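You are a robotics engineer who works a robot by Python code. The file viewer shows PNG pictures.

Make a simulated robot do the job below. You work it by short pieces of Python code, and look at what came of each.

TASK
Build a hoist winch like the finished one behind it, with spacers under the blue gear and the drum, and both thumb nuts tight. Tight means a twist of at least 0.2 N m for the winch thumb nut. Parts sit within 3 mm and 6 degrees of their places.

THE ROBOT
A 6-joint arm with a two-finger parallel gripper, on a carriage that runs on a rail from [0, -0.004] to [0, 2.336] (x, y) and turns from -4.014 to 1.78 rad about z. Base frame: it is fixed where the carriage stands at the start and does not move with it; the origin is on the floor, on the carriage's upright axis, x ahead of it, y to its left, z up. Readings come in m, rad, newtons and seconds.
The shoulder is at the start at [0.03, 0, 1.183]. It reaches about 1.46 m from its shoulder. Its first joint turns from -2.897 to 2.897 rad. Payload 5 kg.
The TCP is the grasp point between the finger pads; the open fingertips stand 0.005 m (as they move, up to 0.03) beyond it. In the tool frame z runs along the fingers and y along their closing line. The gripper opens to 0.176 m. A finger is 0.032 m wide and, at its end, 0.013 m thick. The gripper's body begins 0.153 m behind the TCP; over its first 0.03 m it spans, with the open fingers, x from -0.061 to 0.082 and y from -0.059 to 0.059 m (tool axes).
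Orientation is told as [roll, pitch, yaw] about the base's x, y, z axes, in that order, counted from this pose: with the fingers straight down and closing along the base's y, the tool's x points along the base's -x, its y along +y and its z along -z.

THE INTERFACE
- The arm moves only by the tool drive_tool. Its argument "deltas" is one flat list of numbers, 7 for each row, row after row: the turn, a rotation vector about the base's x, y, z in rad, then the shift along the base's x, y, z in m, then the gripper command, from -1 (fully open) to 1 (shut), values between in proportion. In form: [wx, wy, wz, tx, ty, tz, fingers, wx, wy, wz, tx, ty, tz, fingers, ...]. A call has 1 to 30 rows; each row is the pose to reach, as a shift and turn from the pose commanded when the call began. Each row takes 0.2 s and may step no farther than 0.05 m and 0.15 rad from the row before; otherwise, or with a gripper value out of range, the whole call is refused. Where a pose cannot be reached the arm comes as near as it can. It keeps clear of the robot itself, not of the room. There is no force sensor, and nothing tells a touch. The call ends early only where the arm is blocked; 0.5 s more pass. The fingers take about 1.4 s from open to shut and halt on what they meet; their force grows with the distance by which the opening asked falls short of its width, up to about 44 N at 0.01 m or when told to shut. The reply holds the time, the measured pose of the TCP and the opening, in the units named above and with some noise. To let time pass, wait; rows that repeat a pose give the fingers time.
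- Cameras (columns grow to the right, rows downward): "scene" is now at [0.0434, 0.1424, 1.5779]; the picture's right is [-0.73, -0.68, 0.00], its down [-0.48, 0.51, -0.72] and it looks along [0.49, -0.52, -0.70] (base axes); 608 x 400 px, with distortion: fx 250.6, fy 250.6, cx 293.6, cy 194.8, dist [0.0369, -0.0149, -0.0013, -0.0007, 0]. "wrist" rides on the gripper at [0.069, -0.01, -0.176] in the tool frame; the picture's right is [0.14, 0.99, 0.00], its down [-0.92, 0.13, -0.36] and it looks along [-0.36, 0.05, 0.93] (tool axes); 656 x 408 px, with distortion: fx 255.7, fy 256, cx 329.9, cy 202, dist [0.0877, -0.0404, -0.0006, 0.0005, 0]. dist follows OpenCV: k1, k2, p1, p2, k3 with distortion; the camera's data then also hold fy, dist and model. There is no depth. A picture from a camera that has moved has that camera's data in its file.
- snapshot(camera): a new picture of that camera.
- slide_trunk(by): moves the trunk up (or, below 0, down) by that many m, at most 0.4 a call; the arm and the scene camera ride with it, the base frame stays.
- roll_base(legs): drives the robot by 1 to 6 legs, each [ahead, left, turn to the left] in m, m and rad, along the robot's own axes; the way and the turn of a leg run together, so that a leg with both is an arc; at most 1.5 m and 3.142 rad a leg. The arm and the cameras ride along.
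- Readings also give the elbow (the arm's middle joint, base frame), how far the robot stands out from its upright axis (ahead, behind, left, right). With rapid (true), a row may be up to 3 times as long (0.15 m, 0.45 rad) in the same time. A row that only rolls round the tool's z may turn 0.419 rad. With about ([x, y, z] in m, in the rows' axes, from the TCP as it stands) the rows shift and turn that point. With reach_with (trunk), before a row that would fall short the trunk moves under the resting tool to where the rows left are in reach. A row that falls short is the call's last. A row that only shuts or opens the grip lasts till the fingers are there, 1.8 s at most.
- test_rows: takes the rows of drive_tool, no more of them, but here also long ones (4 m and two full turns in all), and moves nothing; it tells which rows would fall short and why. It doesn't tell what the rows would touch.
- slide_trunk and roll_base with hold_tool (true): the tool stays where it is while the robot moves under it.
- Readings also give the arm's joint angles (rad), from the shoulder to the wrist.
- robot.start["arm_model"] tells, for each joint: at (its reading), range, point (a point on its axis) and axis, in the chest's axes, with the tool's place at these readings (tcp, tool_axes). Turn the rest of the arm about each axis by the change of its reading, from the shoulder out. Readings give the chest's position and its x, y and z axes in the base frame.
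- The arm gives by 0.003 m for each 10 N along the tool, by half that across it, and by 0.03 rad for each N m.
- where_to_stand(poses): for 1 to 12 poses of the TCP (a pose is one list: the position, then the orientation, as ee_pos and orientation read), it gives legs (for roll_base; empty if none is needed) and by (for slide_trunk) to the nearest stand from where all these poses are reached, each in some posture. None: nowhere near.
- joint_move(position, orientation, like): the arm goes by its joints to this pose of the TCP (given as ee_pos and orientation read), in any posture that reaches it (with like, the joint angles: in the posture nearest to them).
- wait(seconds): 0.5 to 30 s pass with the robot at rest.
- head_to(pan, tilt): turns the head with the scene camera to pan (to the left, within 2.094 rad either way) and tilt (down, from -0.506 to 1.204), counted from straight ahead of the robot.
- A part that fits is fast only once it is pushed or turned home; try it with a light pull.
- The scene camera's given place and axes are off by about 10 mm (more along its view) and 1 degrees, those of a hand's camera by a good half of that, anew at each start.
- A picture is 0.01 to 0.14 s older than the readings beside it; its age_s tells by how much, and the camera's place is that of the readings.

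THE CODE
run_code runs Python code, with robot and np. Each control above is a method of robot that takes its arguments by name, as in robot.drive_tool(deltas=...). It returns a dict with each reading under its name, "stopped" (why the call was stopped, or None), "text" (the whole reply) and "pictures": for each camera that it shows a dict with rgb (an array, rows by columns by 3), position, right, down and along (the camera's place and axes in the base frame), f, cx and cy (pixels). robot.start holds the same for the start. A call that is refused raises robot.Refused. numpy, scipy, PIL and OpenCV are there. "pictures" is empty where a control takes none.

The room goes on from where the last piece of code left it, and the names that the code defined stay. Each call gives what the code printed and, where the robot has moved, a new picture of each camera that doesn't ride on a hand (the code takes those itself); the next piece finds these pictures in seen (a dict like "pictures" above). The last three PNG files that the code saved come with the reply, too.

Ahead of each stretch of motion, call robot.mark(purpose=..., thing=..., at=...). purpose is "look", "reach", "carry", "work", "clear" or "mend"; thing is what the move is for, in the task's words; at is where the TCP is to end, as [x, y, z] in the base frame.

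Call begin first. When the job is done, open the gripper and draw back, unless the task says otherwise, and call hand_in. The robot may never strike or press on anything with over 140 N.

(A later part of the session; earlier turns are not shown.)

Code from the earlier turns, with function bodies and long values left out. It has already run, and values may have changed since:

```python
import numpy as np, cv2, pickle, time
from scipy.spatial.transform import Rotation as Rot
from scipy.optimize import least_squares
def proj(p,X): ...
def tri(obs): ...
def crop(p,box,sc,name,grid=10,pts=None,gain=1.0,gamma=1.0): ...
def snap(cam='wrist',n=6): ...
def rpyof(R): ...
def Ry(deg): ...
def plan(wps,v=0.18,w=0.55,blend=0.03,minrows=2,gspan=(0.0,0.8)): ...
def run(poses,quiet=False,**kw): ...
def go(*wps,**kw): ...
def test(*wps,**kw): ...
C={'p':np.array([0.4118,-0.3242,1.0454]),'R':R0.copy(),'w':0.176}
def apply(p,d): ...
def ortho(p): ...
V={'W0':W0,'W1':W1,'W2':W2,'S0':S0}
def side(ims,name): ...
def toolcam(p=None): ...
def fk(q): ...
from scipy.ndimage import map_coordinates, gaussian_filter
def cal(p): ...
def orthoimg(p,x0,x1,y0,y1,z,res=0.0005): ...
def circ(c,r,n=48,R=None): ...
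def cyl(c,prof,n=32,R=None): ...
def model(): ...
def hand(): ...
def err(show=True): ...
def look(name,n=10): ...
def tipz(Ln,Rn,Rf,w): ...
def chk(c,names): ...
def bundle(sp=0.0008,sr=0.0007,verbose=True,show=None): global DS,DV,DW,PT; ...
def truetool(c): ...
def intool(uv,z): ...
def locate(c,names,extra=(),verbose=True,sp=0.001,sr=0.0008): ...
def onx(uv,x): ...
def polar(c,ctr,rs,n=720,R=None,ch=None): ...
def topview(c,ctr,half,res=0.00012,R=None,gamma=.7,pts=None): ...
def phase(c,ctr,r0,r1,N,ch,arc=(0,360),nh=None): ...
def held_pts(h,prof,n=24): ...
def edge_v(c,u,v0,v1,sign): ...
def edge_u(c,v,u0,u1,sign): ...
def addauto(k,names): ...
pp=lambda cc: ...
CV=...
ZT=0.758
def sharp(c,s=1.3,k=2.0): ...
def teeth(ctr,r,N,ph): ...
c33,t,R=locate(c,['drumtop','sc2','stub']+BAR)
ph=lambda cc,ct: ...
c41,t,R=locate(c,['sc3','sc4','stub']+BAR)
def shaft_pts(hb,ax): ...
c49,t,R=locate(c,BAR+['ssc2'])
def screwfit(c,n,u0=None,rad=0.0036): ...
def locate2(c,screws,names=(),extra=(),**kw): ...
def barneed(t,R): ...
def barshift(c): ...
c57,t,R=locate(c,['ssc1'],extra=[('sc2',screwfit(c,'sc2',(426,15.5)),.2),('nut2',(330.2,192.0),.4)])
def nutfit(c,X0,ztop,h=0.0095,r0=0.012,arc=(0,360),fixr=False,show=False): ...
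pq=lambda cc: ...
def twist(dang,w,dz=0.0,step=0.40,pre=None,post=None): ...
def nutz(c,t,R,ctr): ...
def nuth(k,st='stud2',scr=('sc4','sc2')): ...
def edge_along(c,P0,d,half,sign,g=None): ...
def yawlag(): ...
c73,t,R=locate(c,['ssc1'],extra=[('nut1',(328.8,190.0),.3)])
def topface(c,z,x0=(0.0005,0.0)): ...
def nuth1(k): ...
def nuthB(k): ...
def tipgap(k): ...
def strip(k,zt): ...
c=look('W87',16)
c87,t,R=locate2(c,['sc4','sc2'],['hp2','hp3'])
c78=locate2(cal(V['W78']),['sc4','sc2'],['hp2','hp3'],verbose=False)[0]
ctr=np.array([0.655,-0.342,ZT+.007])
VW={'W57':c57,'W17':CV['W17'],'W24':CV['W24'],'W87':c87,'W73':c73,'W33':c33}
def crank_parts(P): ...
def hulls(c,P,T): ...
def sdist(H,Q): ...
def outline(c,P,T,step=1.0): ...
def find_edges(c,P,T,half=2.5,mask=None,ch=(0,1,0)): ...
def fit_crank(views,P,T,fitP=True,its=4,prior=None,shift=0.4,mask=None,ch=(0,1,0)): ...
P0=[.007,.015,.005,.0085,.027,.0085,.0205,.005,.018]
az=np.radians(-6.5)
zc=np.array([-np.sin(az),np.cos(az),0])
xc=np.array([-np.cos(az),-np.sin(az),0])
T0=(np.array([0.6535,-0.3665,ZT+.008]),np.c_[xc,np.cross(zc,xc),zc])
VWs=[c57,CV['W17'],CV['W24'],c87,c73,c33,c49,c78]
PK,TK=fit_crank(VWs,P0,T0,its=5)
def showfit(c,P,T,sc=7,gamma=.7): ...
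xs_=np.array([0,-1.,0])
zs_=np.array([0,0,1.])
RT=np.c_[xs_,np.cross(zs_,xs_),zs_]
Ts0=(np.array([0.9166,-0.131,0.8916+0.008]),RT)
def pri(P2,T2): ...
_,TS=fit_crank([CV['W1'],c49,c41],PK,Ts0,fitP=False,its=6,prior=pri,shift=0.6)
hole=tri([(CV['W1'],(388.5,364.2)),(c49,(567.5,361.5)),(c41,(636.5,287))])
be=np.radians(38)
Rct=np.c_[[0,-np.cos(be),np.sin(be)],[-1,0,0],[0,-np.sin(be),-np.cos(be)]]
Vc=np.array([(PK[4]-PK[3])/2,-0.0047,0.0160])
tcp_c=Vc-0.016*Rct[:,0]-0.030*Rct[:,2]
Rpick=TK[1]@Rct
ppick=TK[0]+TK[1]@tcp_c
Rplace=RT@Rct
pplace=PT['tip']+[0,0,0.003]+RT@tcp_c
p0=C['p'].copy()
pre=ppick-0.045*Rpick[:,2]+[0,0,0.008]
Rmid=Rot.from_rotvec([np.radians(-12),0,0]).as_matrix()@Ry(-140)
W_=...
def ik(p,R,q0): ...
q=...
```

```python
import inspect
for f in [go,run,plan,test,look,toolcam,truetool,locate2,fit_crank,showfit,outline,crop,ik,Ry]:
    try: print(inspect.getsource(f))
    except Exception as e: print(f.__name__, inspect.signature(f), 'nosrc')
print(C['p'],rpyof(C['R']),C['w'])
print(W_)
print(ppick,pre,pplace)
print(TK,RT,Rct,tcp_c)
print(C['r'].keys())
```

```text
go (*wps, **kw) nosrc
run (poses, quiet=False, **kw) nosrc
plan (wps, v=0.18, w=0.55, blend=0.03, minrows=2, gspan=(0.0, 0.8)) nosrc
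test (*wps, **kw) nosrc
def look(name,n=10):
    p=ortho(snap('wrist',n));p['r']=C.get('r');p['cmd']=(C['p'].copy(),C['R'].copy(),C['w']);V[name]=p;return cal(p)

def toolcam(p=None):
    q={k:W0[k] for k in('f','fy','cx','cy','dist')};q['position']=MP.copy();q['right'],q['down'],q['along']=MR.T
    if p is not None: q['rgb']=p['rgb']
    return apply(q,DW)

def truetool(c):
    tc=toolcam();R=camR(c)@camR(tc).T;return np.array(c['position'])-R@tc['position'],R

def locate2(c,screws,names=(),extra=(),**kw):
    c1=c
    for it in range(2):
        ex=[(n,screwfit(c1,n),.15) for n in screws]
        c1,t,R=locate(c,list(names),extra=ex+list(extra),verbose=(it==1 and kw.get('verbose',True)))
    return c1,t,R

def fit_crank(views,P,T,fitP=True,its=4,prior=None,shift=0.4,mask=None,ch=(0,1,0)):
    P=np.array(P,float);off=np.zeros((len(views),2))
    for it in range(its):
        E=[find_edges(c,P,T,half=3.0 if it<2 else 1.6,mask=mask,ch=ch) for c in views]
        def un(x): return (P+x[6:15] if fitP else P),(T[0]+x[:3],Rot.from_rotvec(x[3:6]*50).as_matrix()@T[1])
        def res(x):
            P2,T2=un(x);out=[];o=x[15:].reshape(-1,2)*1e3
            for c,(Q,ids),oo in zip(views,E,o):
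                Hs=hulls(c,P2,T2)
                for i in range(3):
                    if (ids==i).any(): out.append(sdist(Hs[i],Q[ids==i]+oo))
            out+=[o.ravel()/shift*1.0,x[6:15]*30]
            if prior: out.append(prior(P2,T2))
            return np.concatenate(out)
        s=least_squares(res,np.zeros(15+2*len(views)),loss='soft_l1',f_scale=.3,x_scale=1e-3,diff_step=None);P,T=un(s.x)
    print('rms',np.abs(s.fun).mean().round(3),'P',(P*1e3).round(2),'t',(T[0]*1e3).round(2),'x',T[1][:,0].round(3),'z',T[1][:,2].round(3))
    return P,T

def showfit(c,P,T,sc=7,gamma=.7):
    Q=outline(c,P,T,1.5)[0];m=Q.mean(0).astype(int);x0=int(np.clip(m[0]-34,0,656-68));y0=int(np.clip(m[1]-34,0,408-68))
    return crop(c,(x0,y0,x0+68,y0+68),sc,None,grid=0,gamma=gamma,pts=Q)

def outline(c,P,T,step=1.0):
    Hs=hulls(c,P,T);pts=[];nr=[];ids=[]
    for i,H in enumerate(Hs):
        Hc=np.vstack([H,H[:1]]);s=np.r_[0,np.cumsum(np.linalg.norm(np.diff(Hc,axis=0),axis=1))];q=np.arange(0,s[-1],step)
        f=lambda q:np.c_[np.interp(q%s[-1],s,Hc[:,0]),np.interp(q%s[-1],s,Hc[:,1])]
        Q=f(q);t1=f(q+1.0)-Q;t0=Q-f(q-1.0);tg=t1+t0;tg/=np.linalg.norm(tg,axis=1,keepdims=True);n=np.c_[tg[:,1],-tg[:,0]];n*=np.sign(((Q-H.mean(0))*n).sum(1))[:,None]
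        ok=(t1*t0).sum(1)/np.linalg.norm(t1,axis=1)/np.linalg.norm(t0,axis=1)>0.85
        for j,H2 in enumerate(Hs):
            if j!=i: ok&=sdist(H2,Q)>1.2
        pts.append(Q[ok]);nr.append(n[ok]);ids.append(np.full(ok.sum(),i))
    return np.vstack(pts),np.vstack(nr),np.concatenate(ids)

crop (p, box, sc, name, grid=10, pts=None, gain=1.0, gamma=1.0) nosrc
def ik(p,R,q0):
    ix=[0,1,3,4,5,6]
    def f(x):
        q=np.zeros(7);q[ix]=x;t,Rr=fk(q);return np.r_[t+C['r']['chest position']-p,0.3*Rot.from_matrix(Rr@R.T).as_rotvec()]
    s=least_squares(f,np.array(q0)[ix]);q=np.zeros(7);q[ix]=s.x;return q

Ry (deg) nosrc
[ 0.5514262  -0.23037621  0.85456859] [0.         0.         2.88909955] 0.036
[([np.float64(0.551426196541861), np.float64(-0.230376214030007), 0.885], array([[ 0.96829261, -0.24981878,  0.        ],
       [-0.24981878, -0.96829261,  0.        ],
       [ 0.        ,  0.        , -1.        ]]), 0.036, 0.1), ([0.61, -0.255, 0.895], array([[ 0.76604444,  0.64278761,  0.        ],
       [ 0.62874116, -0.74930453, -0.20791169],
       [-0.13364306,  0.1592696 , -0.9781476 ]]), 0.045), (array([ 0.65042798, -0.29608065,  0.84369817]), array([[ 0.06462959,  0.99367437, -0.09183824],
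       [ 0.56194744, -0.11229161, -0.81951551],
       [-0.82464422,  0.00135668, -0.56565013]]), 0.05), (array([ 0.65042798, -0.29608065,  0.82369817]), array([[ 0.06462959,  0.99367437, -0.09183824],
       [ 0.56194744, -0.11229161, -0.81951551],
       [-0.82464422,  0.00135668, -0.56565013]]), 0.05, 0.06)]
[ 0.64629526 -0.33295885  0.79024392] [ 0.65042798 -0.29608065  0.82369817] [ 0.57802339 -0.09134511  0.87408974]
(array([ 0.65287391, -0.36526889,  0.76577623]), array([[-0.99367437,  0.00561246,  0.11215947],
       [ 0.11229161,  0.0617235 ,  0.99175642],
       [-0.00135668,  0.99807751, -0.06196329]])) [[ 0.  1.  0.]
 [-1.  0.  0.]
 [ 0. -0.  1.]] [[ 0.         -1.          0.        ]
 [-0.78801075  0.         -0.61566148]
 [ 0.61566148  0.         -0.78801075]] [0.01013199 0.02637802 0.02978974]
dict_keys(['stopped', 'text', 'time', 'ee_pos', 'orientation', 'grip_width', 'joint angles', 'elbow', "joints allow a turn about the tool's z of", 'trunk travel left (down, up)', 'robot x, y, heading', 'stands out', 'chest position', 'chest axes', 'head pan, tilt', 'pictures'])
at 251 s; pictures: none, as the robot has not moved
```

```python
sc_=apply(ortho(snap('scene',8)),DS)
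from PIL import Image
im=showfit(sc_,PK,TK,sc=9)
print(type(im))
(im if isinstance(im,Image.Image) else Image.fromarray(im)).save('a.png')
c=look('pre_crank',8)
Image.fromarray(np.clip(c['rgb'],0,255).astype(np.uint8)).resize((1312,816),Image.LANCZOS).save('b.png')
Image.fromarray(np.clip(sc_['rgb'],0,255).astype(np.uint8)).resize((1216,800),Image.LANCZOS).save('c.png')
print(C['r']['joint angles'])
print(test(*W_))
```

```text
<class 'PIL.Image.Image'>
[0.415, 0.476, 0.0, 2.251, -0.005, 0.41, 2.981]
every row is in reach
at 251 s; pictures: scene, a.png, b.png, c.png
```

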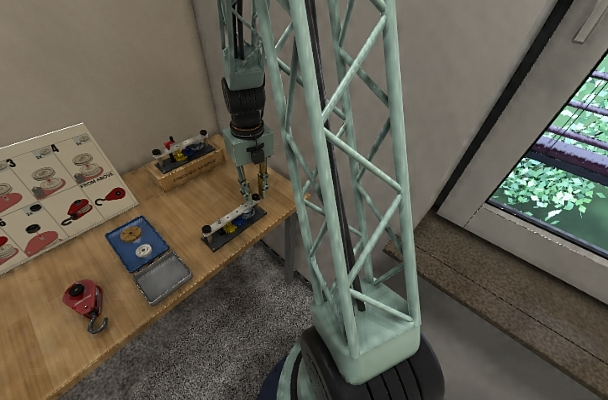

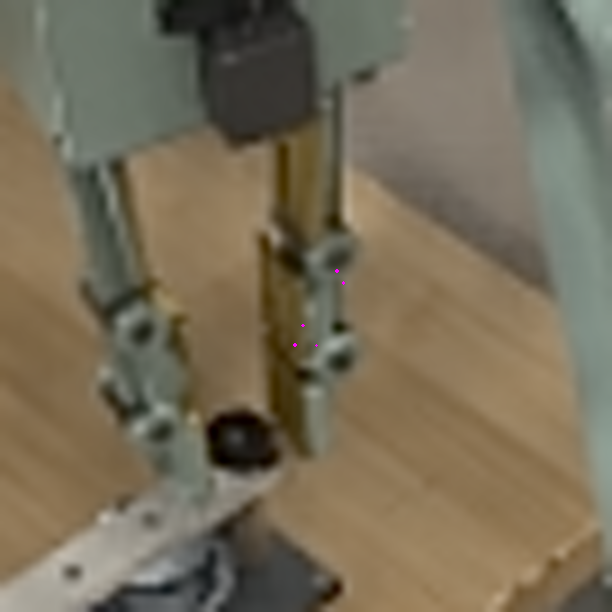

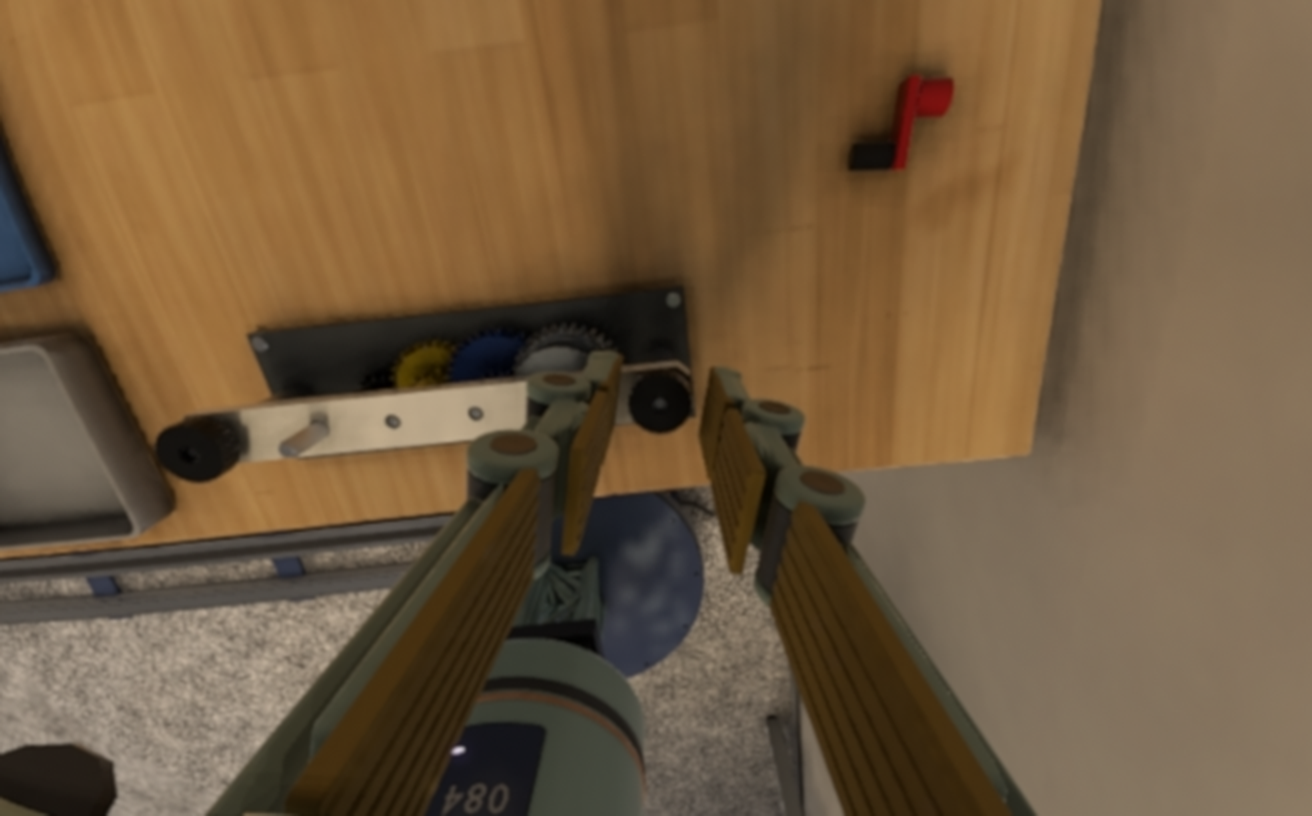

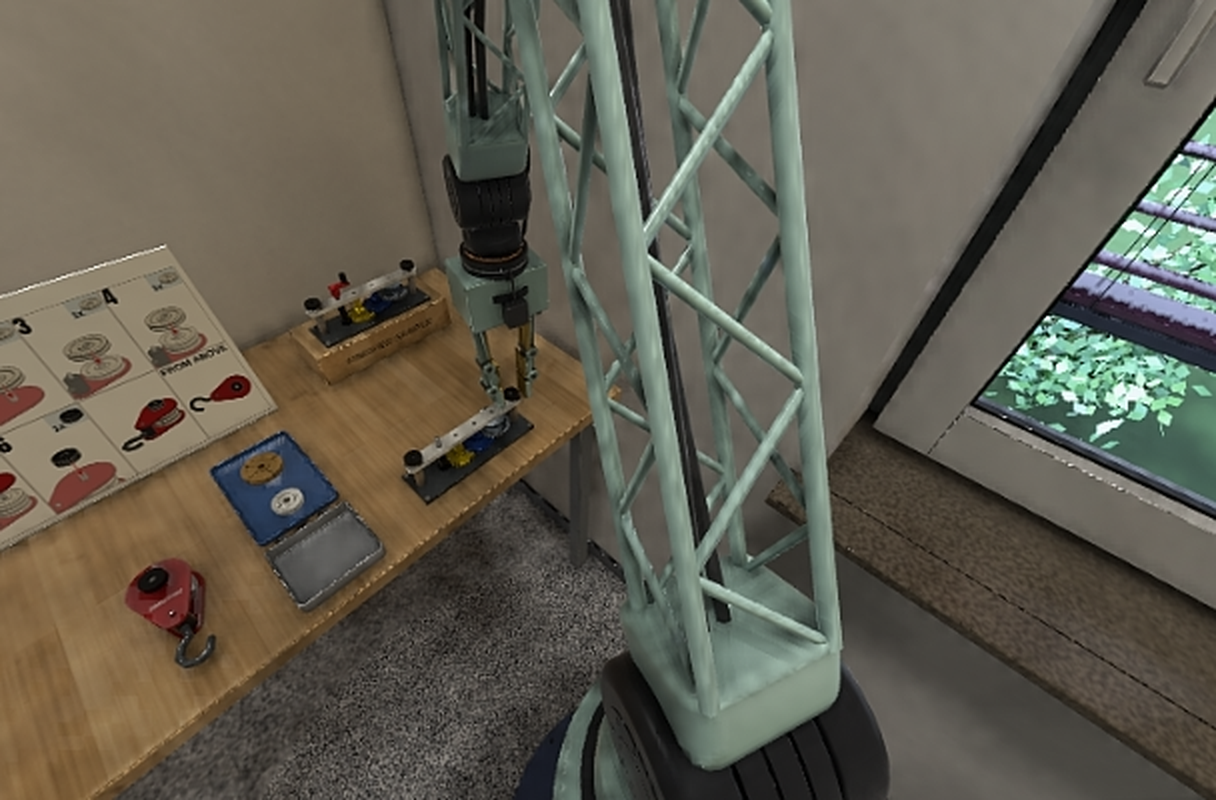

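```python
c1,t_,R_=locate2(c,['sc2','sc4'],['hp2','hp3'])
im=showfit(c1,PK,TK,sc=9);im.save('a.png')
print(PK)
# clearance check along approach: hand corner points vs table, wall, winch
def handpts(p,R,w):
    P=[]
    for sx in(-.016,.016):
        for sy in(-1,1):
            P+= [[sx,sy*w/2,.030],[sx,sy*(w/2+.013),.030],[sx,sy*(w/2+.028),-.005],[sx,sy*(w/2+.028),-.025]]
    for x in(-.061,.082):
        for y in(-.059,.059): P+=[[x,y,-.153],[x,y,-.183]]
    P+=[[.069+dx,-.01+dy,-.176+dz] for dx in(-.02,.025) for dy in(-.025,.025) for dz in(-.03,.01)]
    return np.array(p)+np.array(P)@R.T
pl=plan(W_)
for (p,R,w) in pl:
    H=handpts(p,R,w);print(np.round(p,3),round(w,3),'minz tips',H[:16,2].min().round(3),'body',H[16:,2].min().round(3),'miny',H[:,1].min().round(3), 'cam',(p+R@np.array([.069,-.01,-.176])).round(3))
H=handpts(ppick,Rpick,.05);print(H.round(3))
```

```text
loc [ 551.13 -229.42  853.48] true-cmd [-0.29  0.96 -1.09] rot [-2.3 -3.1  1.7] hp2[ 0.  -0.3] hp3[0.2 0.2] sc2[-0.1  0. ] sc4[-0.3  0. ]
[0.00681775 0.01422868 0.00405104 0.00708742 0.0273514  0.00652498
 0.02194502 0.00533274 0.01799367]
[ 0.551 -0.23   0.858] 0.036 minz tips 0.828 body 1.011 miny -0.308 cam [ 0.621 -0.238  1.034]
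[ 0.551 -0.23   0.87 ] 0.036 minz tips 0.84 body 1.023 miny -0.308 cam [ 0.621 -0.238  1.046]
[ 0.552 -0.231  0.885] 0.036 minz tips 0.855 body 1.038 miny -0.307 cam [ 0.622 -0.237  1.061]
[ 0.559 -0.233  0.886] 0.037 minz tips 0.855 body 1.037 miny -0.299 cam [ 0.63  -0.228  1.061]
[ 0.565 -0.236  0.887] 0.038 minz tips 0.856 body 1.036 miny -0.29 cam [ 0.638 -0.22   1.061]
[ 0.572 -0.239  0.888] 0.039 minz tips 0.856 body 1.035 miny -0.291 cam [ 0.644 -0.211  1.061]
[ 0.578 -0.242  0.89 ] 0.04 minz tips 0.856 body 1.033 miny -0.296 cam [ 0.649 -0.203  1.061]
[ 0.585 -0.244  0.891] 0.041 minz tips 0.856 body 1.032 miny -0.299 cam [ 0.652 -0.195  1.06 ]
[ 0.591 -0.247  0.892] 0.042 minz tips 0.857 body 1.03 miny -0.302 cam [ 0.655 -0.187  1.06 ]
[ 0.597 -0.25   0.893] 0.043 minz tips 0.857 body 1.028 miny -0.304 cam [ 0.656 -0.18   1.059]
[ 0.604 -0.252  0.894] 0.044 minz tips 0.857 body 1.026 miny -0.305 cam [ 0.657 -0.173  1.058]
[ 0.61  -0.255  0.895] 0.045 minz tips 0.858 body 1.024 miny -0.306 cam [ 0.657 -0.167  1.056]
[ 0.614 -0.259  0.89 ] 0.046 minz tips 0.851 body 1.008 miny -0.304 cam [ 0.663 -0.158  1.042]
[ 0.618 -0.263  0.885] 0.046 minz tips 0.845 body 0.993 miny -0.308 cam [ 0.668 -0.149  1.027]
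[ 0.622 -0.267  0.879] 0.047 minz tips 0.84 body 0.976 miny -0.312 cam [ 0.672 -0.14   1.011]
[ 0.626 -0.272  0.874] 0.047 minz tips 0.835 body 0.96 miny -0.316 cam [ 0.674 -0.133  0.994]
[ 0.63  -0.276  0.869] 0.048 minz tips 0.83 body 0.943 miny -0.32 cam [ 0.675 -0.126  0.977]
[ 0.634 -0.28   0.864] 0.048 minz tips 0.826 body 0.926 miny -0.323 cam [ 0.674 -0.121  0.959]
[ 0.638 -0.284  0.859] 0.049 minz tips 0.822 body 0.91 miny -0.326 cam [ 0.673 -0.117  0.941]
[ 0.642 -0.288  0.854] 0.049 minz tips 0.819 body 0.894 miny -0.329 cam [ 0.67  -0.114  0.923]
[ 0.646 -0.292  0.849] 0.05 minz tips 0.816 body 0.878 miny -0.332 cam [ 0.666 -0.112  0.904]
[ 0.65  -0.296  0.844] 0.05 minz tips 0.813 body 0.86 miny -0.334 cam [ 0.661 -0.112  0.886]
[ 0.65  -0.296  0.833] 0.05 minz tips 0.803 body 0.849 miny -0.334 cam [ 0.661 -0.112  0.875]
[ 0.65  -0.296  0.826] 0.05 minz tips 0.796 body 0.842 miny -0.334 cam [ 0.661 -0.112  0.869]
[ 0.65  -0.296  0.824] 0.05 minz tips 0.793 body 0.84 miny -0.334 cam [ 0.661 -0.112  0.866]
[[ 0.618 -0.364  0.786]
 [ 0.605 -0.362  0.786]
 [ 0.593 -0.332  0.806]
 [ 0.595 -0.316  0.818]
 [ 0.667 -0.369  0.787]
 [ 0.68  -0.371  0.787]
 [ 0.698 -0.344  0.806]
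 [ 0.7   -0.327  0.818]
 [ 0.62  -0.346  0.76 ]
 [ 0.607 -0.344  0.76 ]
 [ 0.595 -0.314  0.78 ]
 [ 0.597 -0.298  0.791]
 [ 0.669 -0.351  0.76 ]
 [ 0.682 -0.353  0.76 ]
 [ 0.7   -0.326  0.78 ]
 [ 0.702 -0.309  0.791]
 [ 0.598 -0.235  0.927]
 [ 0.601 -0.211  0.944]
 [ 0.715 -0.248  0.927]
 [ 0.718 -0.224  0.944]
 [ 0.607 -0.155  0.809]
 [ 0.61  -0.13   0.826]
 [ 0.724 -0.168  0.809]
 [ 0.727 -0.144  0.826]
 [ 0.634 -0.133  0.866]
 [ 0.63  -0.165  0.844]
 [ 0.683 -0.138  0.866]
 [ 0.68  -0.171  0.844]
 [ 0.637 -0.107  0.829]
 [ 0.633 -0.14   0.807]
 [ 0.686 -0.113  0.829]
 [ 0.683 -0.146  0.807]]
at 251 s; pictures: a.png
```

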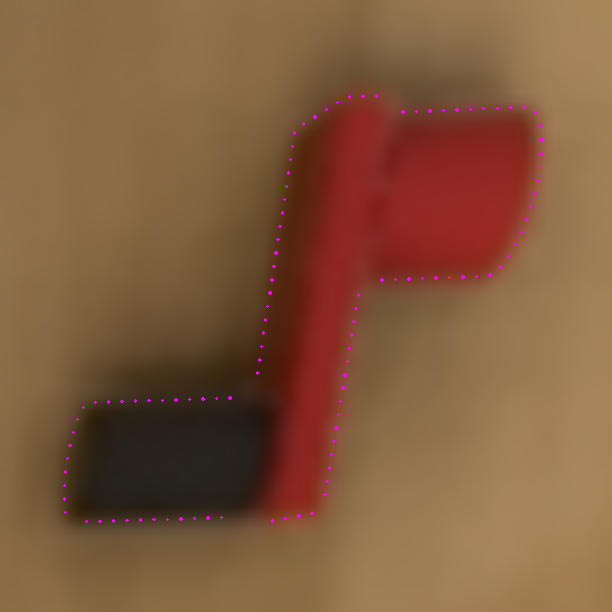

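```python
robot.mark(purpose='reach',thing='crank',at=[float(x) for x in ppick])
r=go(*W_,w=0.6)
print(C['r']['joint angles'],C['r']['ee_pos'],C['r']['orientation'],rpyof(C['R']))
c=look('crank_pre',10)
Image.fromarray(np.clip(c['rgb'],0,255).astype(np.uint8)).resize((1312,816),Image.LANCZOS).save('b.png')
showfit(c,PK,TK,sc=9).save('a.png')
```

```text
t 256.1 pos [0.6505, -0.2948, 0.8243] ori [0.003, -0.97, -1.687] w 0.0488 err mm [0.1 1.3 0.6] mrad [-0.5 -0.3 -1.2] q [0.035, 0.808, 0.0, 2.105, -1.342, 1.005, 2.871] chest [-0.0002, -0.0001, 1.0431]
[0.035, 0.808, 0.0, 2.105, -1.342, 1.005, 2.871] [0.6505, -0.2948, 0.8243] [0.003, -0.97, -1.687] [ 0.00239845 -0.96957294 -1.68530325]
at 256 s; pictures: scene, b.png, a.png
```

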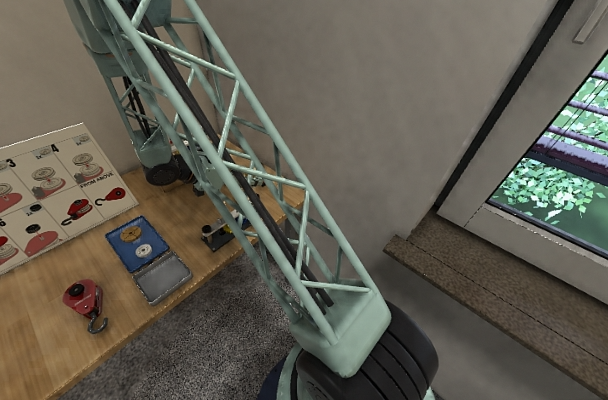

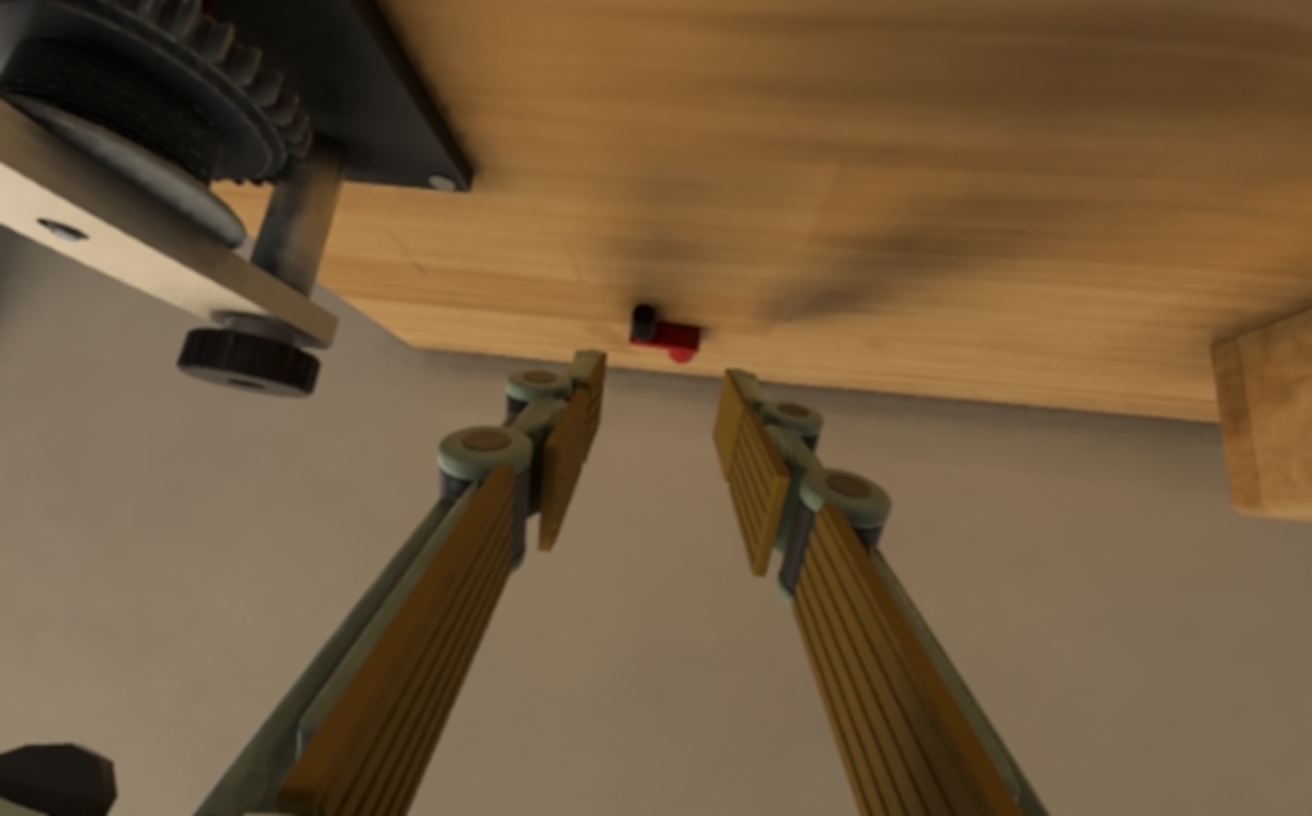

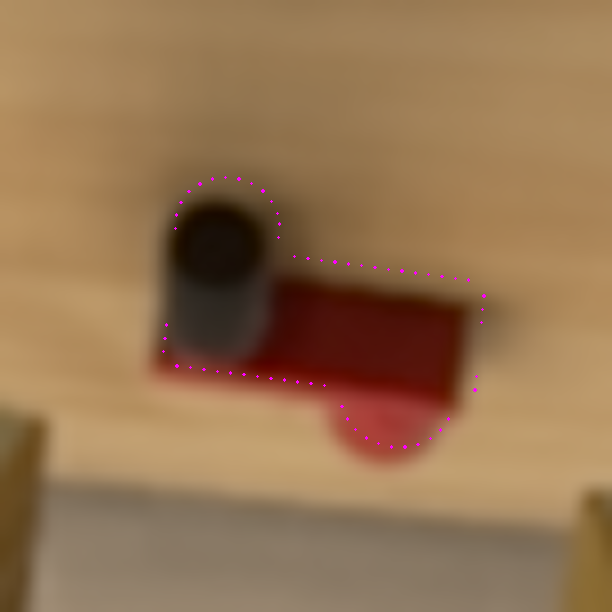

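```python
print({k:np.round(v,4) for k,v in PT.items() if k in('sc2','hp1','stud1')})
a=crop(c,(205,78,237,106),14,None,grid=0,gamma=.7,pts=proj(c,np.array([PT['sc2']])))
b=crop(c,(15,100,47,128),14,None,grid=0,gamma=.9,pts=proj(c,np.array([PT['hp1']])))
d=crop(c,(85,150,165,210),7,None,grid=0,gamma=.6,pts=proj(c,np.array([[.5515+.013*np.cos(t),-.229+.013*np.sin(t),.835] for t in np.linspace(0,6.28,30)])))
im=Image.new('RGB',(a.width+b.width+d.width,max(a.height,d.height)));im.paste(a,(0,0));im.paste(b,(a.width,0));im.paste(d,(a.width+b.width,0));im.save('a.png')
print(proj(c,np.array([PT['sc2'],PT['hp1']])))
print(truetool(c)[0],C['p'],Rot.from_matrix(truetool(c)[1]@C['R'].T).as_rotvec())
```

```text
{'sc2': array([ 0.5818, -0.239 ,  0.7667]), 'stud1': array([ 0.5515, -0.229 ,  0.8322]), 'hp1': array([ 0.5516, -0.1845,  0.8206])}
[[221.87769425  87.37314367]
 [ 31.21177647 109.09546231]]
[ 0.64982925 -0.29383415  0.82286278] [ 0.65042798 -0.29608065  0.82369817] [-0.00116653 -0.00101018 -0.0012459 ]
at 256 s; pictures: a.png
```

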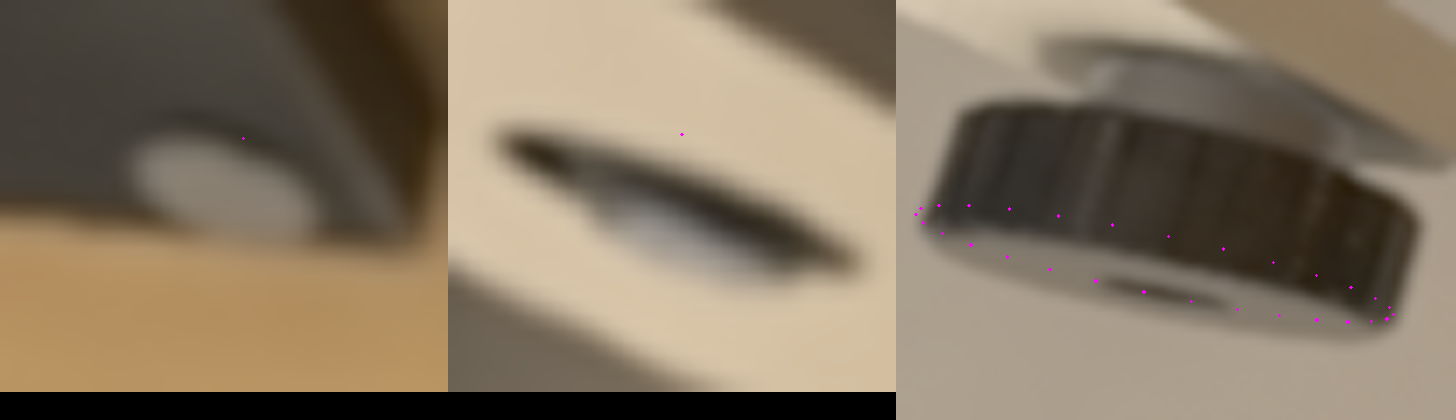

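```python
PT['nuttop1']=np.array([.5515,-.229,.835])
ex=[('sc2',(220.4,90.9),.25),('hp1',(31.07,113.8),.25),('nuttop1',(123.4,191.4),.6)]
c2,t_,R_=locate(c,[],extra=ex,sp=0.002,sr=0.002)
P2,T2=fit_crank([c2],PK,TK,fitP=False,prior=lambda P,T:np.r_[(T[0]-TK[0])/0.0015,Rot.from_matrix(T[1]@TK[1].T).as_rotvec()/0.02],shift=0.05)
print((T2[0]-TK[0])*1e3)
a=showfit(c2,PK,TK,sc=9);b=showfit(c2,PK,T2,sc=9)
im=Image.new('RGB',(a.width*2,a.height));im.paste(a,(0,0));im.paste(b,(a.width,0));im.save('a.png')
```

```text
loc [ 651.09 -292.45  821.58] true-cmd [ 0.66  3.63 -2.12] rot [ 0.8 -1.4 -1.2] sc2[ 0.1 -0.2] hp1[0.  0.2] nuttop1[-0.9 -0.6]
rms 0.145 P [ 6.82 14.23  4.05  7.09 27.35  6.52 21.95  5.33 17.99] t [ 652.78 -365.88  765.65] x [-0.993  0.116 -0.013] z [ 0.117  0.992 -0.055]
[-0.09391113 -0.61320911 -0.1289913 ]
at 256 s; pictures: a.png
```

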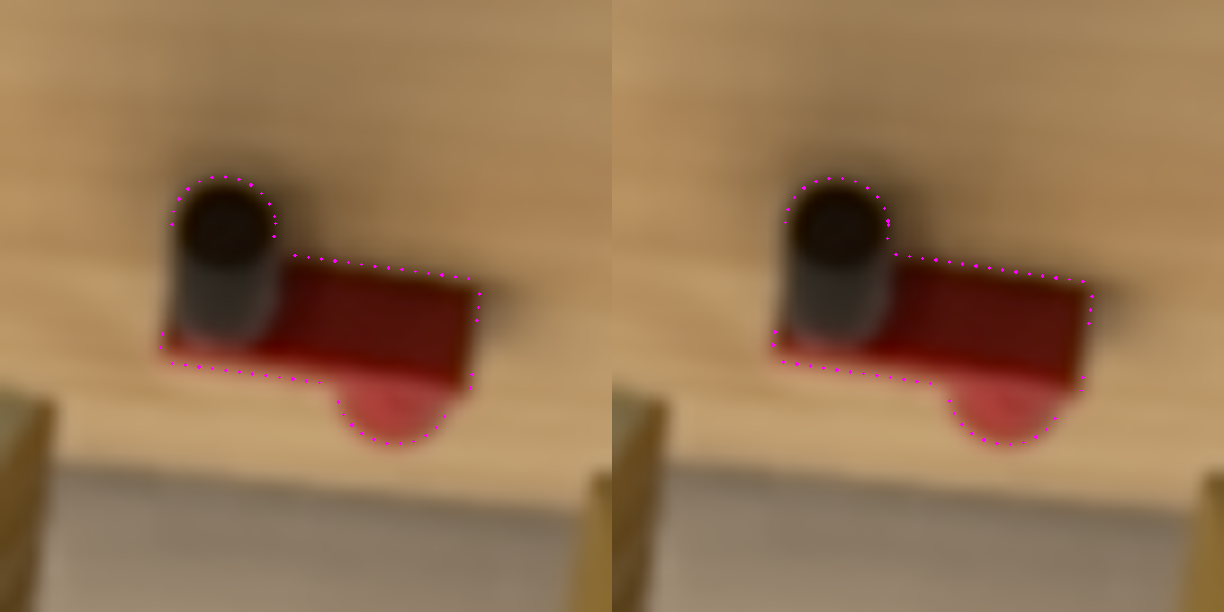

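```python
offk=t_-C['p']
tgt=ppick-offk+np.array([-0.0001,-0.0003,0.0003])
print(test((tgt,Rpick,0.05,0.06)))
r=go((tgt,Rpick,0.05,0.06))
c=look('crank_at',10)
Image.fromarray(np.clip(c['rgb'],0,255).astype(np.uint8)).resize((1312,816),Image.LANCZOS).save('b.png')
showfit(c,PK,TK,sc=9).save('a.png')
print(proj(c,np.array([PT['sc2'],PT['hp1'],PT['nuttop1']])))
```

```text
every row is in reach
t 257.7 pos [0.6465, -0.3366, 0.7914] ori [0.004, -0.969, -1.689] w 0.0488 err mm [ 1.   0.3 -1.3] mrad [ 0.5 -1.  -2.4] q [0.098, 0.857, 0.0, 2.101, -1.431, 0.983, 2.923] chest [-0.0003, -0.0001, 1.0431]
[[164.92016101  83.23885312]
 [296.87509898 197.27439726]
 [ -4.20199407 243.63426545]]
at 258 s; pictures: scene, b.png, a.png
```

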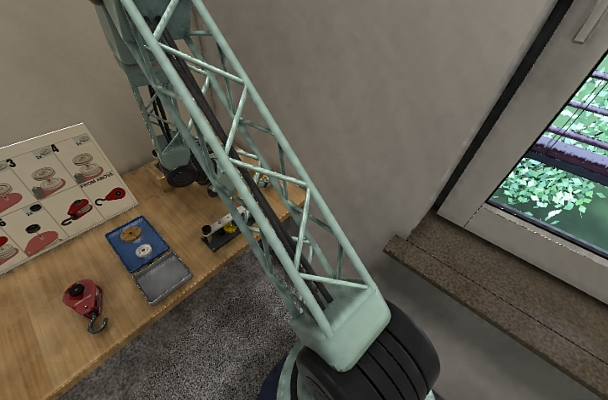

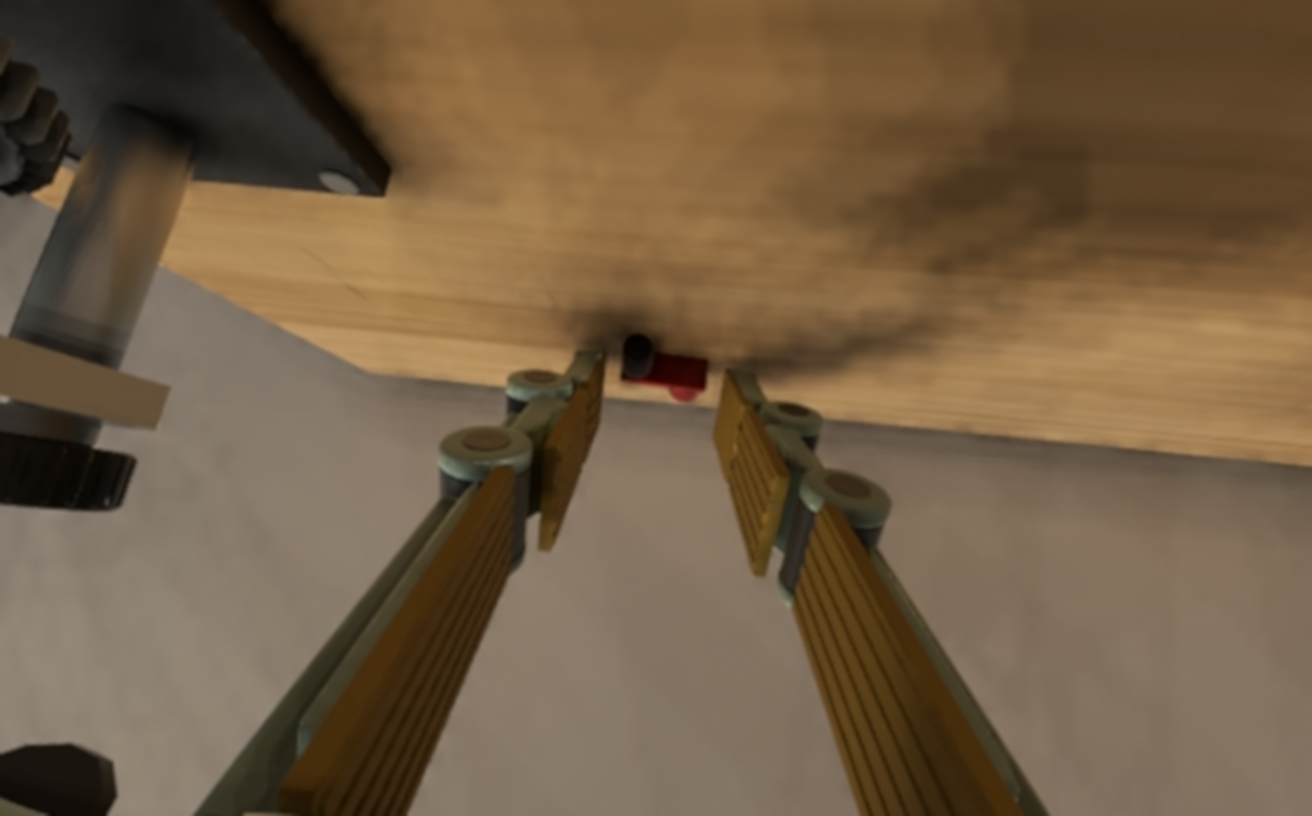

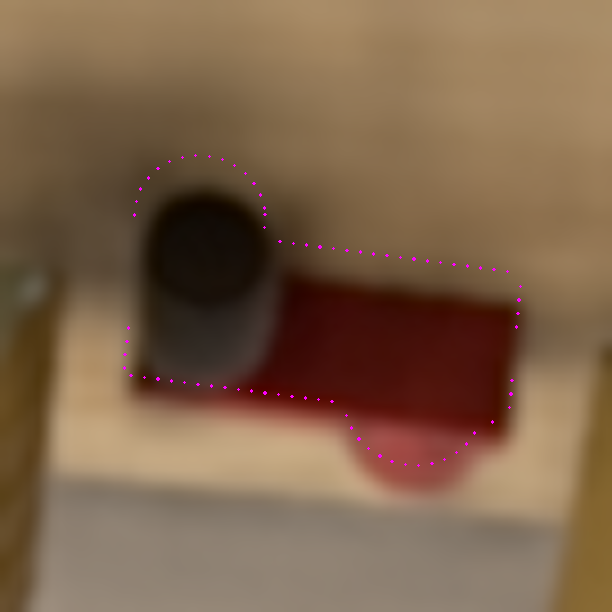

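```python
Tt0=(-Rct.T@tcp_c,Rct.T)   # planned crank pose in tool frame
print(Tt0)
tc=toolcam(V['crank_at'])
Pq,Tq=fit_crank([tc],PK,Tt0,fitP=False,prior=lambda P,T:np.r_[(T[0]-Tt0[0])/0.002,Rot.from_matrix(T[1]@Tt0[1].T).as_rotvec()/0.02],shift=0.05)
print((Tq[0]-Tt0[0])*1e3)
for nm,X in dict(plate_a=[0.0274,-.0065,.0162],plate_b=[0.0274,.0065,.0162],plate_c=[-.007,-.0065,.0162],plate_d=[-.007,.0065,.0162]).items(): print(nm,((Tq[0]+Tq[1]@np.array(X))*1e3).round(1))
c2,t_,R_=locate(c,[],extra=[('sc2',screwfit(c,'sc2',u0=(169.5,90.5)),.25)],sp=0.002,sr=0.002)
a=showfit(tc,PK,Tq,sc=9);b=showfit(c2,PK,TK,sc=9)
im=Image.new('RGB',(a.width*2,a.height));im.paste(a,(0,0));im.paste(b,(a.width,0));im.save('a.png')
print(handpts(t_,R_,.049)[:16,2].min())
```

```text
(array([0.00244577, 0.01013199, 0.03971456]), array([[ 0.        , -0.78801075,  0.61566148],
       [-1.        ,  0.        ,  0.        ],
       [ 0.        , -0.61566148, -0.78801075]]))
rms 0.123 P [ 6.82 14.23  4.05  7.09 27.35  6.52 21.95  5.33 17.99] t [ 2.41  9.83 39.54] x [ 0.007 -1.     0.001] z [ 0.616  0.003 -0.788]
[-0.0315799  -0.30121645 -0.1713759 ]
plate_a [ 17.7 -17.5  30.8]
plate_b [  7.5 -17.6  22.8]
plate_c [17.5 16.9 30.8]
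plate_d [ 7.2 16.8 22.8]
loc [ 645.79 -333.66  789.46] true-cmd [ 0.26  3.24 -3.21] rot [ 0.3 -2.5 -3. ] sc2[-0. -0.]
0.7591449283199445
at 258 s; pictures: a.png
```

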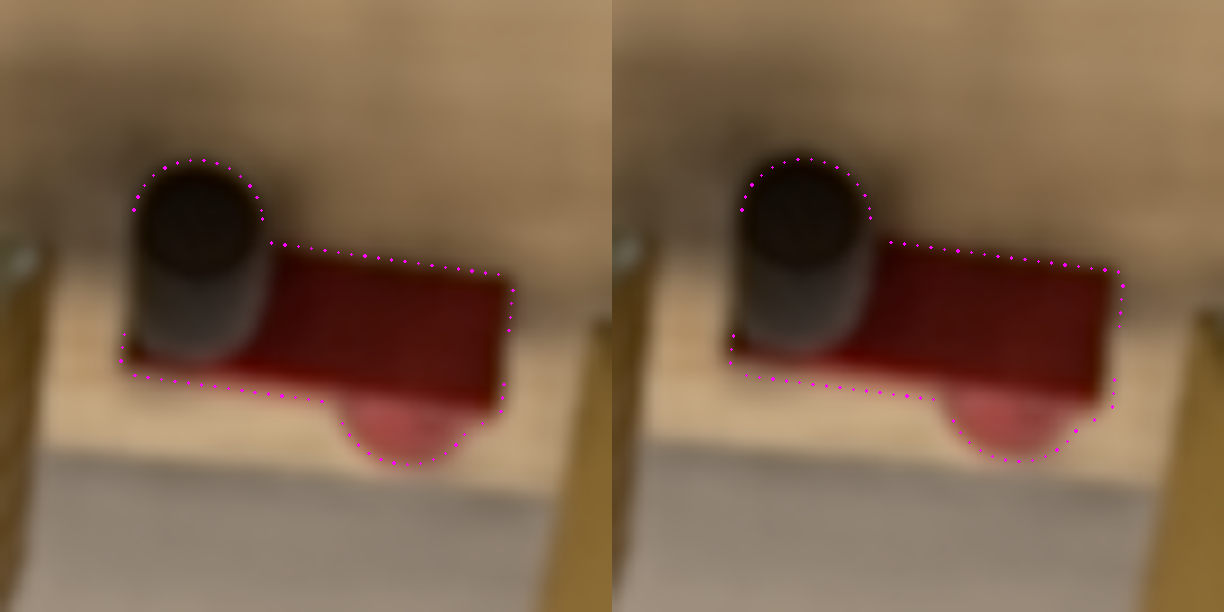

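```python
r=run([(C['p'],C['R'],0.02)])
print(C['r']['grip_width'])
c=look('crank_grip',10)
tc=toolcam(V['crank_grip'])
showfit(tc,PK,Tq,sc=9).save('a.png')
lift=C['p']+np.array([0,0.02,0.08])
print(test((lift,Rpick,0.02)))
```

```text
t 258.5 pos [0.6465, -0.3365, 0.7914] ori [0.004, -0.969, -1.689] w 0.0358 err mm [ 1.   0.4 -1.3] mrad [ 0.5 -1.  -2.4] q [0.098, 0.857, 0.0, 2.103, -1.433, 0.983, 2.923] chest [-0.0003, -0.0001, 1.0431]
0.0358
every row is in reach
at 259 s; pictures: scene, a.png
```

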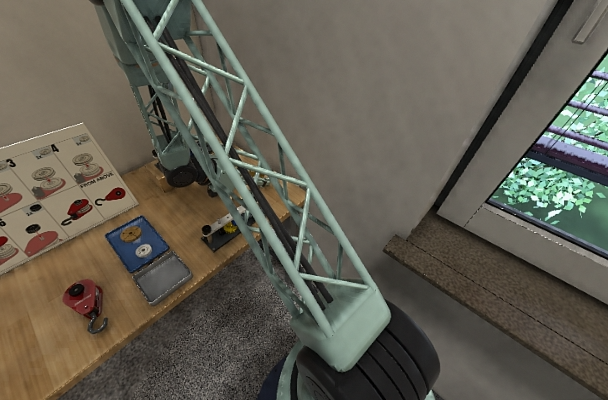

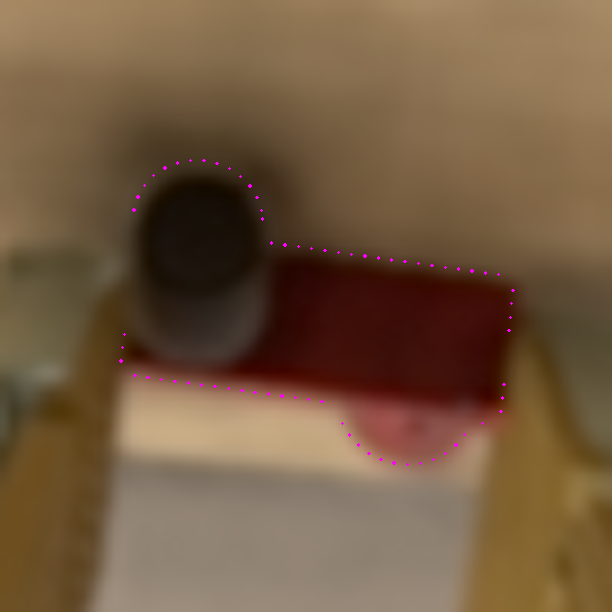

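```python
Pq,Tg=fit_crank([tc],PK,Tq,fitP=False,prior=lambda P,T:np.r_[(T[0]+T[1]@[.01,0,.016]-Tq[0]-Tq[1]@[.01,0,.016])/0.001,Rot.from_matrix(T[1]@Tq[1].T).as_rotvec()/0.1],shift=0.05)
print(np.degrees(Rot.from_matrix(Tg[1]@Tt0[1].T).as_rotvec()))
showfit(tc,PK,Tg,sc=12).save('a.png')
```

```text
rms 0.177 P [ 6.82 14.23  4.05  7.09 27.35  6.52 21.95  5.33 17.99] t [ 2.69 10.4  39.81] x [ 0.014 -1.     0.018] z [ 0.577 -0.007 -0.817]
[-1.04378558  2.78267007  0.76693975]
at 259 s; pictures: a.png
```

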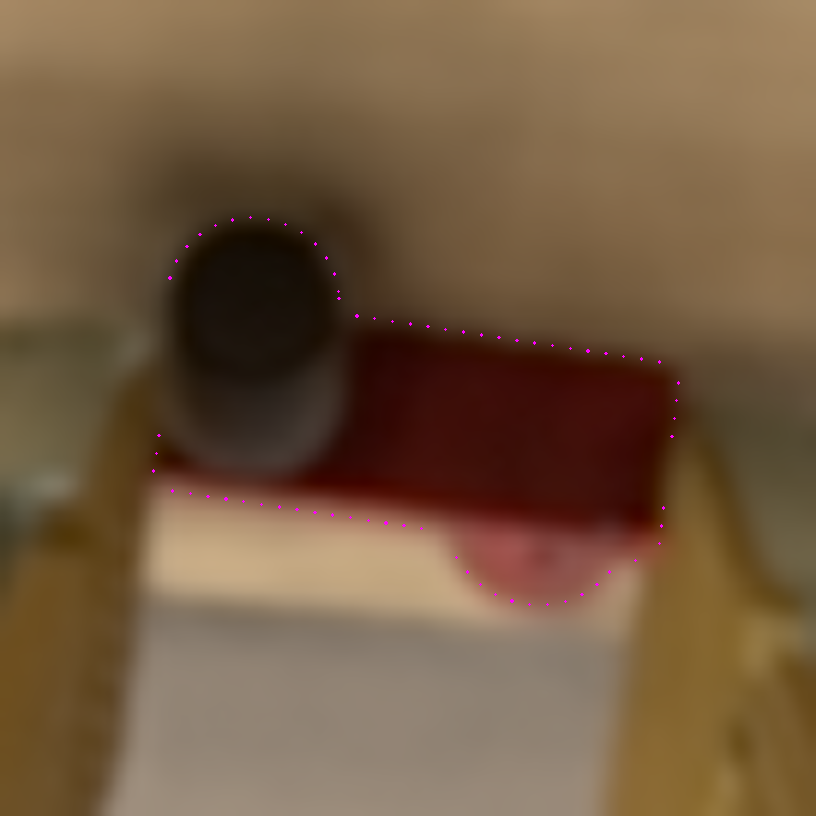

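```python
def placepose(T,hub,RTw=RT):
    R=RTw@T[1].T
    return np.array(hub)-R@T[0],R
# use only the pitch change of the fit for now
Tg1=(Tg[0],Rot.from_rotvec([0,np.radians(2.8),0]).as_matrix()@Tt0[1])
pp,Rp=placepose(Tg1,PT['tip']+[0,0,0.007])
print(pp,rpyof(Rp),Rot.from_matrix(Rp@Rpick.T).magnitude())
offp=np.array([0.0005,0.0014,-0.001])
from scipy.spatial.transform import Slerp
sl=Slerp([0,1],Rot.from_matrix([Rpick,Rp]))
W2=[(C['p']+[0,0.005,0.03],Rpick,0.02,0.10),([0.640,-0.29,0.885],sl(0.15).as_matrix(),0.02),(pp-offp+[0.004,-0.01,0.022],sl(0.96).as_matrix(),0.02),(pp-offp,Rp,0.02,0.05)]
pl=plan(W2,w=0.6);q=np.array(C['r']['joint angles'])
for (p,R,w) in pl:
    H=handpts(p,R,.036);q=ik(np.array(p),R,q);hub=p+R@Tg1[0];print(np.round(p,3),'hub',hub.round(3),'minz tips',H[:16,2].min().round(3),'body',H[16:,2].min().round(3),'maxx',H[:,0].max().round(3),'wrist',(p-0.35*R[:,2]).round(2),q.round(2))
print(len(pl),test(*W2,w=0.6))
```

```text
[ 0.57679235 -0.0916151   0.87927596] [0.        0.6143559 0.       ] 2.168383137346631
[ 0.646 -0.336  0.797] hub [ 0.652 -0.369  0.772] minz tips 0.766 body 0.813 maxx 0.726 wrist [ 0.68 -0.05  0.99] [ 0.1   0.85  0.    2.1  -1.43  0.98  2.92]
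[ 0.646 -0.334  0.808] hub [ 0.652 -0.367  0.783] minz tips 0.778 body 0.825 maxx 0.726 wrist [ 0.68 -0.05  1.01] [ 0.09  0.83  0.    2.11 -1.42  0.99  2.9 ]
[ 0.645 -0.329  0.827] hub [ 0.652 -0.361  0.802] minz tips 0.797 body 0.846 maxx 0.724 wrist [ 0.68 -0.04  1.03] [ 0.09  0.79  0.    2.11 -1.39  0.98  2.84]
[ 0.643 -0.313  0.85 ] hub [ 0.651 -0.343  0.822] minz tips 0.816 body 0.878 maxx 0.718 wrist [ 0.67 -0.04  1.07] [ 0.09  0.73  0.    2.13 -1.35  0.92  2.68]
[ 0.641 -0.298  0.873] hub [ 0.649 -0.325  0.843] minz tips 0.837 body 0.909 maxx 0.719 wrist [ 0.66 -0.04  1.11] [ 0.09  0.66  0.    2.14 -1.28  0.87  2.5 ]
[ 0.638 -0.284  0.886] hub [ 0.645 -0.308  0.853] minz tips 0.847 body 0.931 maxx 0.719 wrist [ 0.66 -0.04  1.14] [ 0.09  0.62  0.    2.15 -1.21  0.83  2.32]
[ 0.634 -0.271  0.887] hub [ 0.641 -0.292  0.852] minz tips 0.847 body 0.941 maxx 0.72 wrist [ 0.65 -0.05  1.16] [ 0.09  0.59  0.    2.15 -1.14  0.78  2.15]
[ 0.63  -0.259  0.888] hub [ 0.636 -0.277  0.851] minz tips 0.846 body 0.953 maxx 0.72 wrist [ 0.65 -0.05  1.17] [ 0.1   0.57  0.    2.14 -1.05  0.74  1.97]
[ 0.626 -0.246  0.889] hub [ 0.631 -0.261  0.851] minz tips 0.847 body 0.964 maxx 0.721 wrist [ 0.65 -0.06  1.18] [ 0.11  0.55  0.    2.14 -0.95  0.72  1.77]
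[ 0.622 -0.233  0.89 ] hub [ 0.625 -0.245  0.851] minz tips 0.848 body 0.976 maxx 0.722 wrist [ 0.66 -0.07  1.2 ] [ 0.12  0.54  0.    2.12 -0.83  0.71  1.57]
[ 0.618 -0.221  0.891] hub [ 0.619 -0.23   0.851] minz tips 0.849 body 0.988 maxx 0.724 wrist [ 0.66 -0.07  1.21] [ 0.13  0.53  0.    2.11 -0.72  0.71  1.36]
[ 0.614 -0.208  0.893] hub [ 0.613 -0.214  0.852] minz tips 0.851 body 0.999 maxx 0.725 wrist [ 0.67 -0.08  1.21] [ 0.14  0.52  0.    2.09 -0.61  0.73  1.16]
[ 0.61  -0.195  0.894] hub [ 0.607 -0.198  0.853] minz tips 0.854 body 1.011 maxx 0.727 wrist [ 0.67 -0.09  1.22] [ 0.14  0.53  0.    2.07 -0.5   0.76  0.97]
[ 0.606 -0.183  0.895] hub [ 0.6   -0.183  0.854] minz tips 0.856 body 1.017 maxx 0.728 wrist [ 0.68 -0.09  1.22] [ 0.15  0.53  0.    2.04 -0.41  0.81  0.8 ]
[ 0.602 -0.17   0.896] hub [ 0.593 -0.168  0.856] minz tips 0.856 body 1.014 maxx 0.73 wrist [ 0.7  -0.1   1.23] [ 0.15  0.54  0.    2.02 -0.33  0.86  0.64]
[ 0.598 -0.157  0.897] hub [ 0.587 -0.153  0.858] minz tips 0.857 body 1.01 maxx 0.731 wrist [ 0.71 -0.1   1.22] [ 0.15  0.55  0.    1.99 -0.26  0.91  0.49]
[ 0.594 -0.144  0.898] hub [ 0.58  -0.139  0.86 ] minz tips 0.859 body 1.007 maxx 0.732 wrist [ 0.72 -0.1   1.22] [ 0.15  0.57  0.    1.96 -0.21  0.98  0.36]
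[ 0.589 -0.132  0.9  ] hub [ 0.573 -0.124  0.863] minz tips 0.86 body 1.004 maxx 0.733 wrist [ 0.74 -0.1   1.22] [ 0.15  0.59  0.    1.94 -0.16  1.04  0.24]
[ 0.585 -0.119  0.901] hub [ 0.566 -0.11   0.866] minz tips 0.863 body 1.0 maxx 0.733 wrist [ 0.75 -0.1   1.21] [ 0.14  0.61  0.    1.91 -0.13  1.11  0.13]
[ 0.581 -0.106  0.902] hub [ 0.559 -0.097  0.869] minz tips 0.866 body 0.996 maxx 0.733 wrist [ 0.76 -0.1   1.2 ] [ 0.14  0.63  0.    1.88 -0.1   1.17  0.02]
[ 0.579 -0.1    0.896] hub [ 0.555 -0.09   0.864] minz tips 0.861 body 0.988 maxx 0.733 wrist [ 0.77 -0.1   1.19] [ 0.13  0.65  0.    1.87 -0.09  1.19 -0.03]
[ 0.578 -0.096  0.887] hub [ 0.553 -0.086  0.856] minz tips 0.853 body 0.978 maxx 0.732 wrist [ 0.78 -0.09  1.18] [ 0.13  0.67  0.    1.87 -0.08  1.2  -0.05]
[ 0.577 -0.094  0.882] hub [ 0.552 -0.083  0.851] minz tips 0.848 body 0.972 maxx 0.732 wrist [ 0.78 -0.09  1.17] [ 0.13  0.68  0.    1.87 -0.08  1.2  -0.07]
[ 0.576 -0.093  0.88 ] hub [ 0.551 -0.083  0.849] minz tips 0.847 body 0.97 maxx 0.732 wrist [ 0.78 -0.09  1.17] [ 0.13  0.68  0.    1.87 -0.08  1.2  -0.07]
24 every row is in reach
at 259 s; pictures: scene
```

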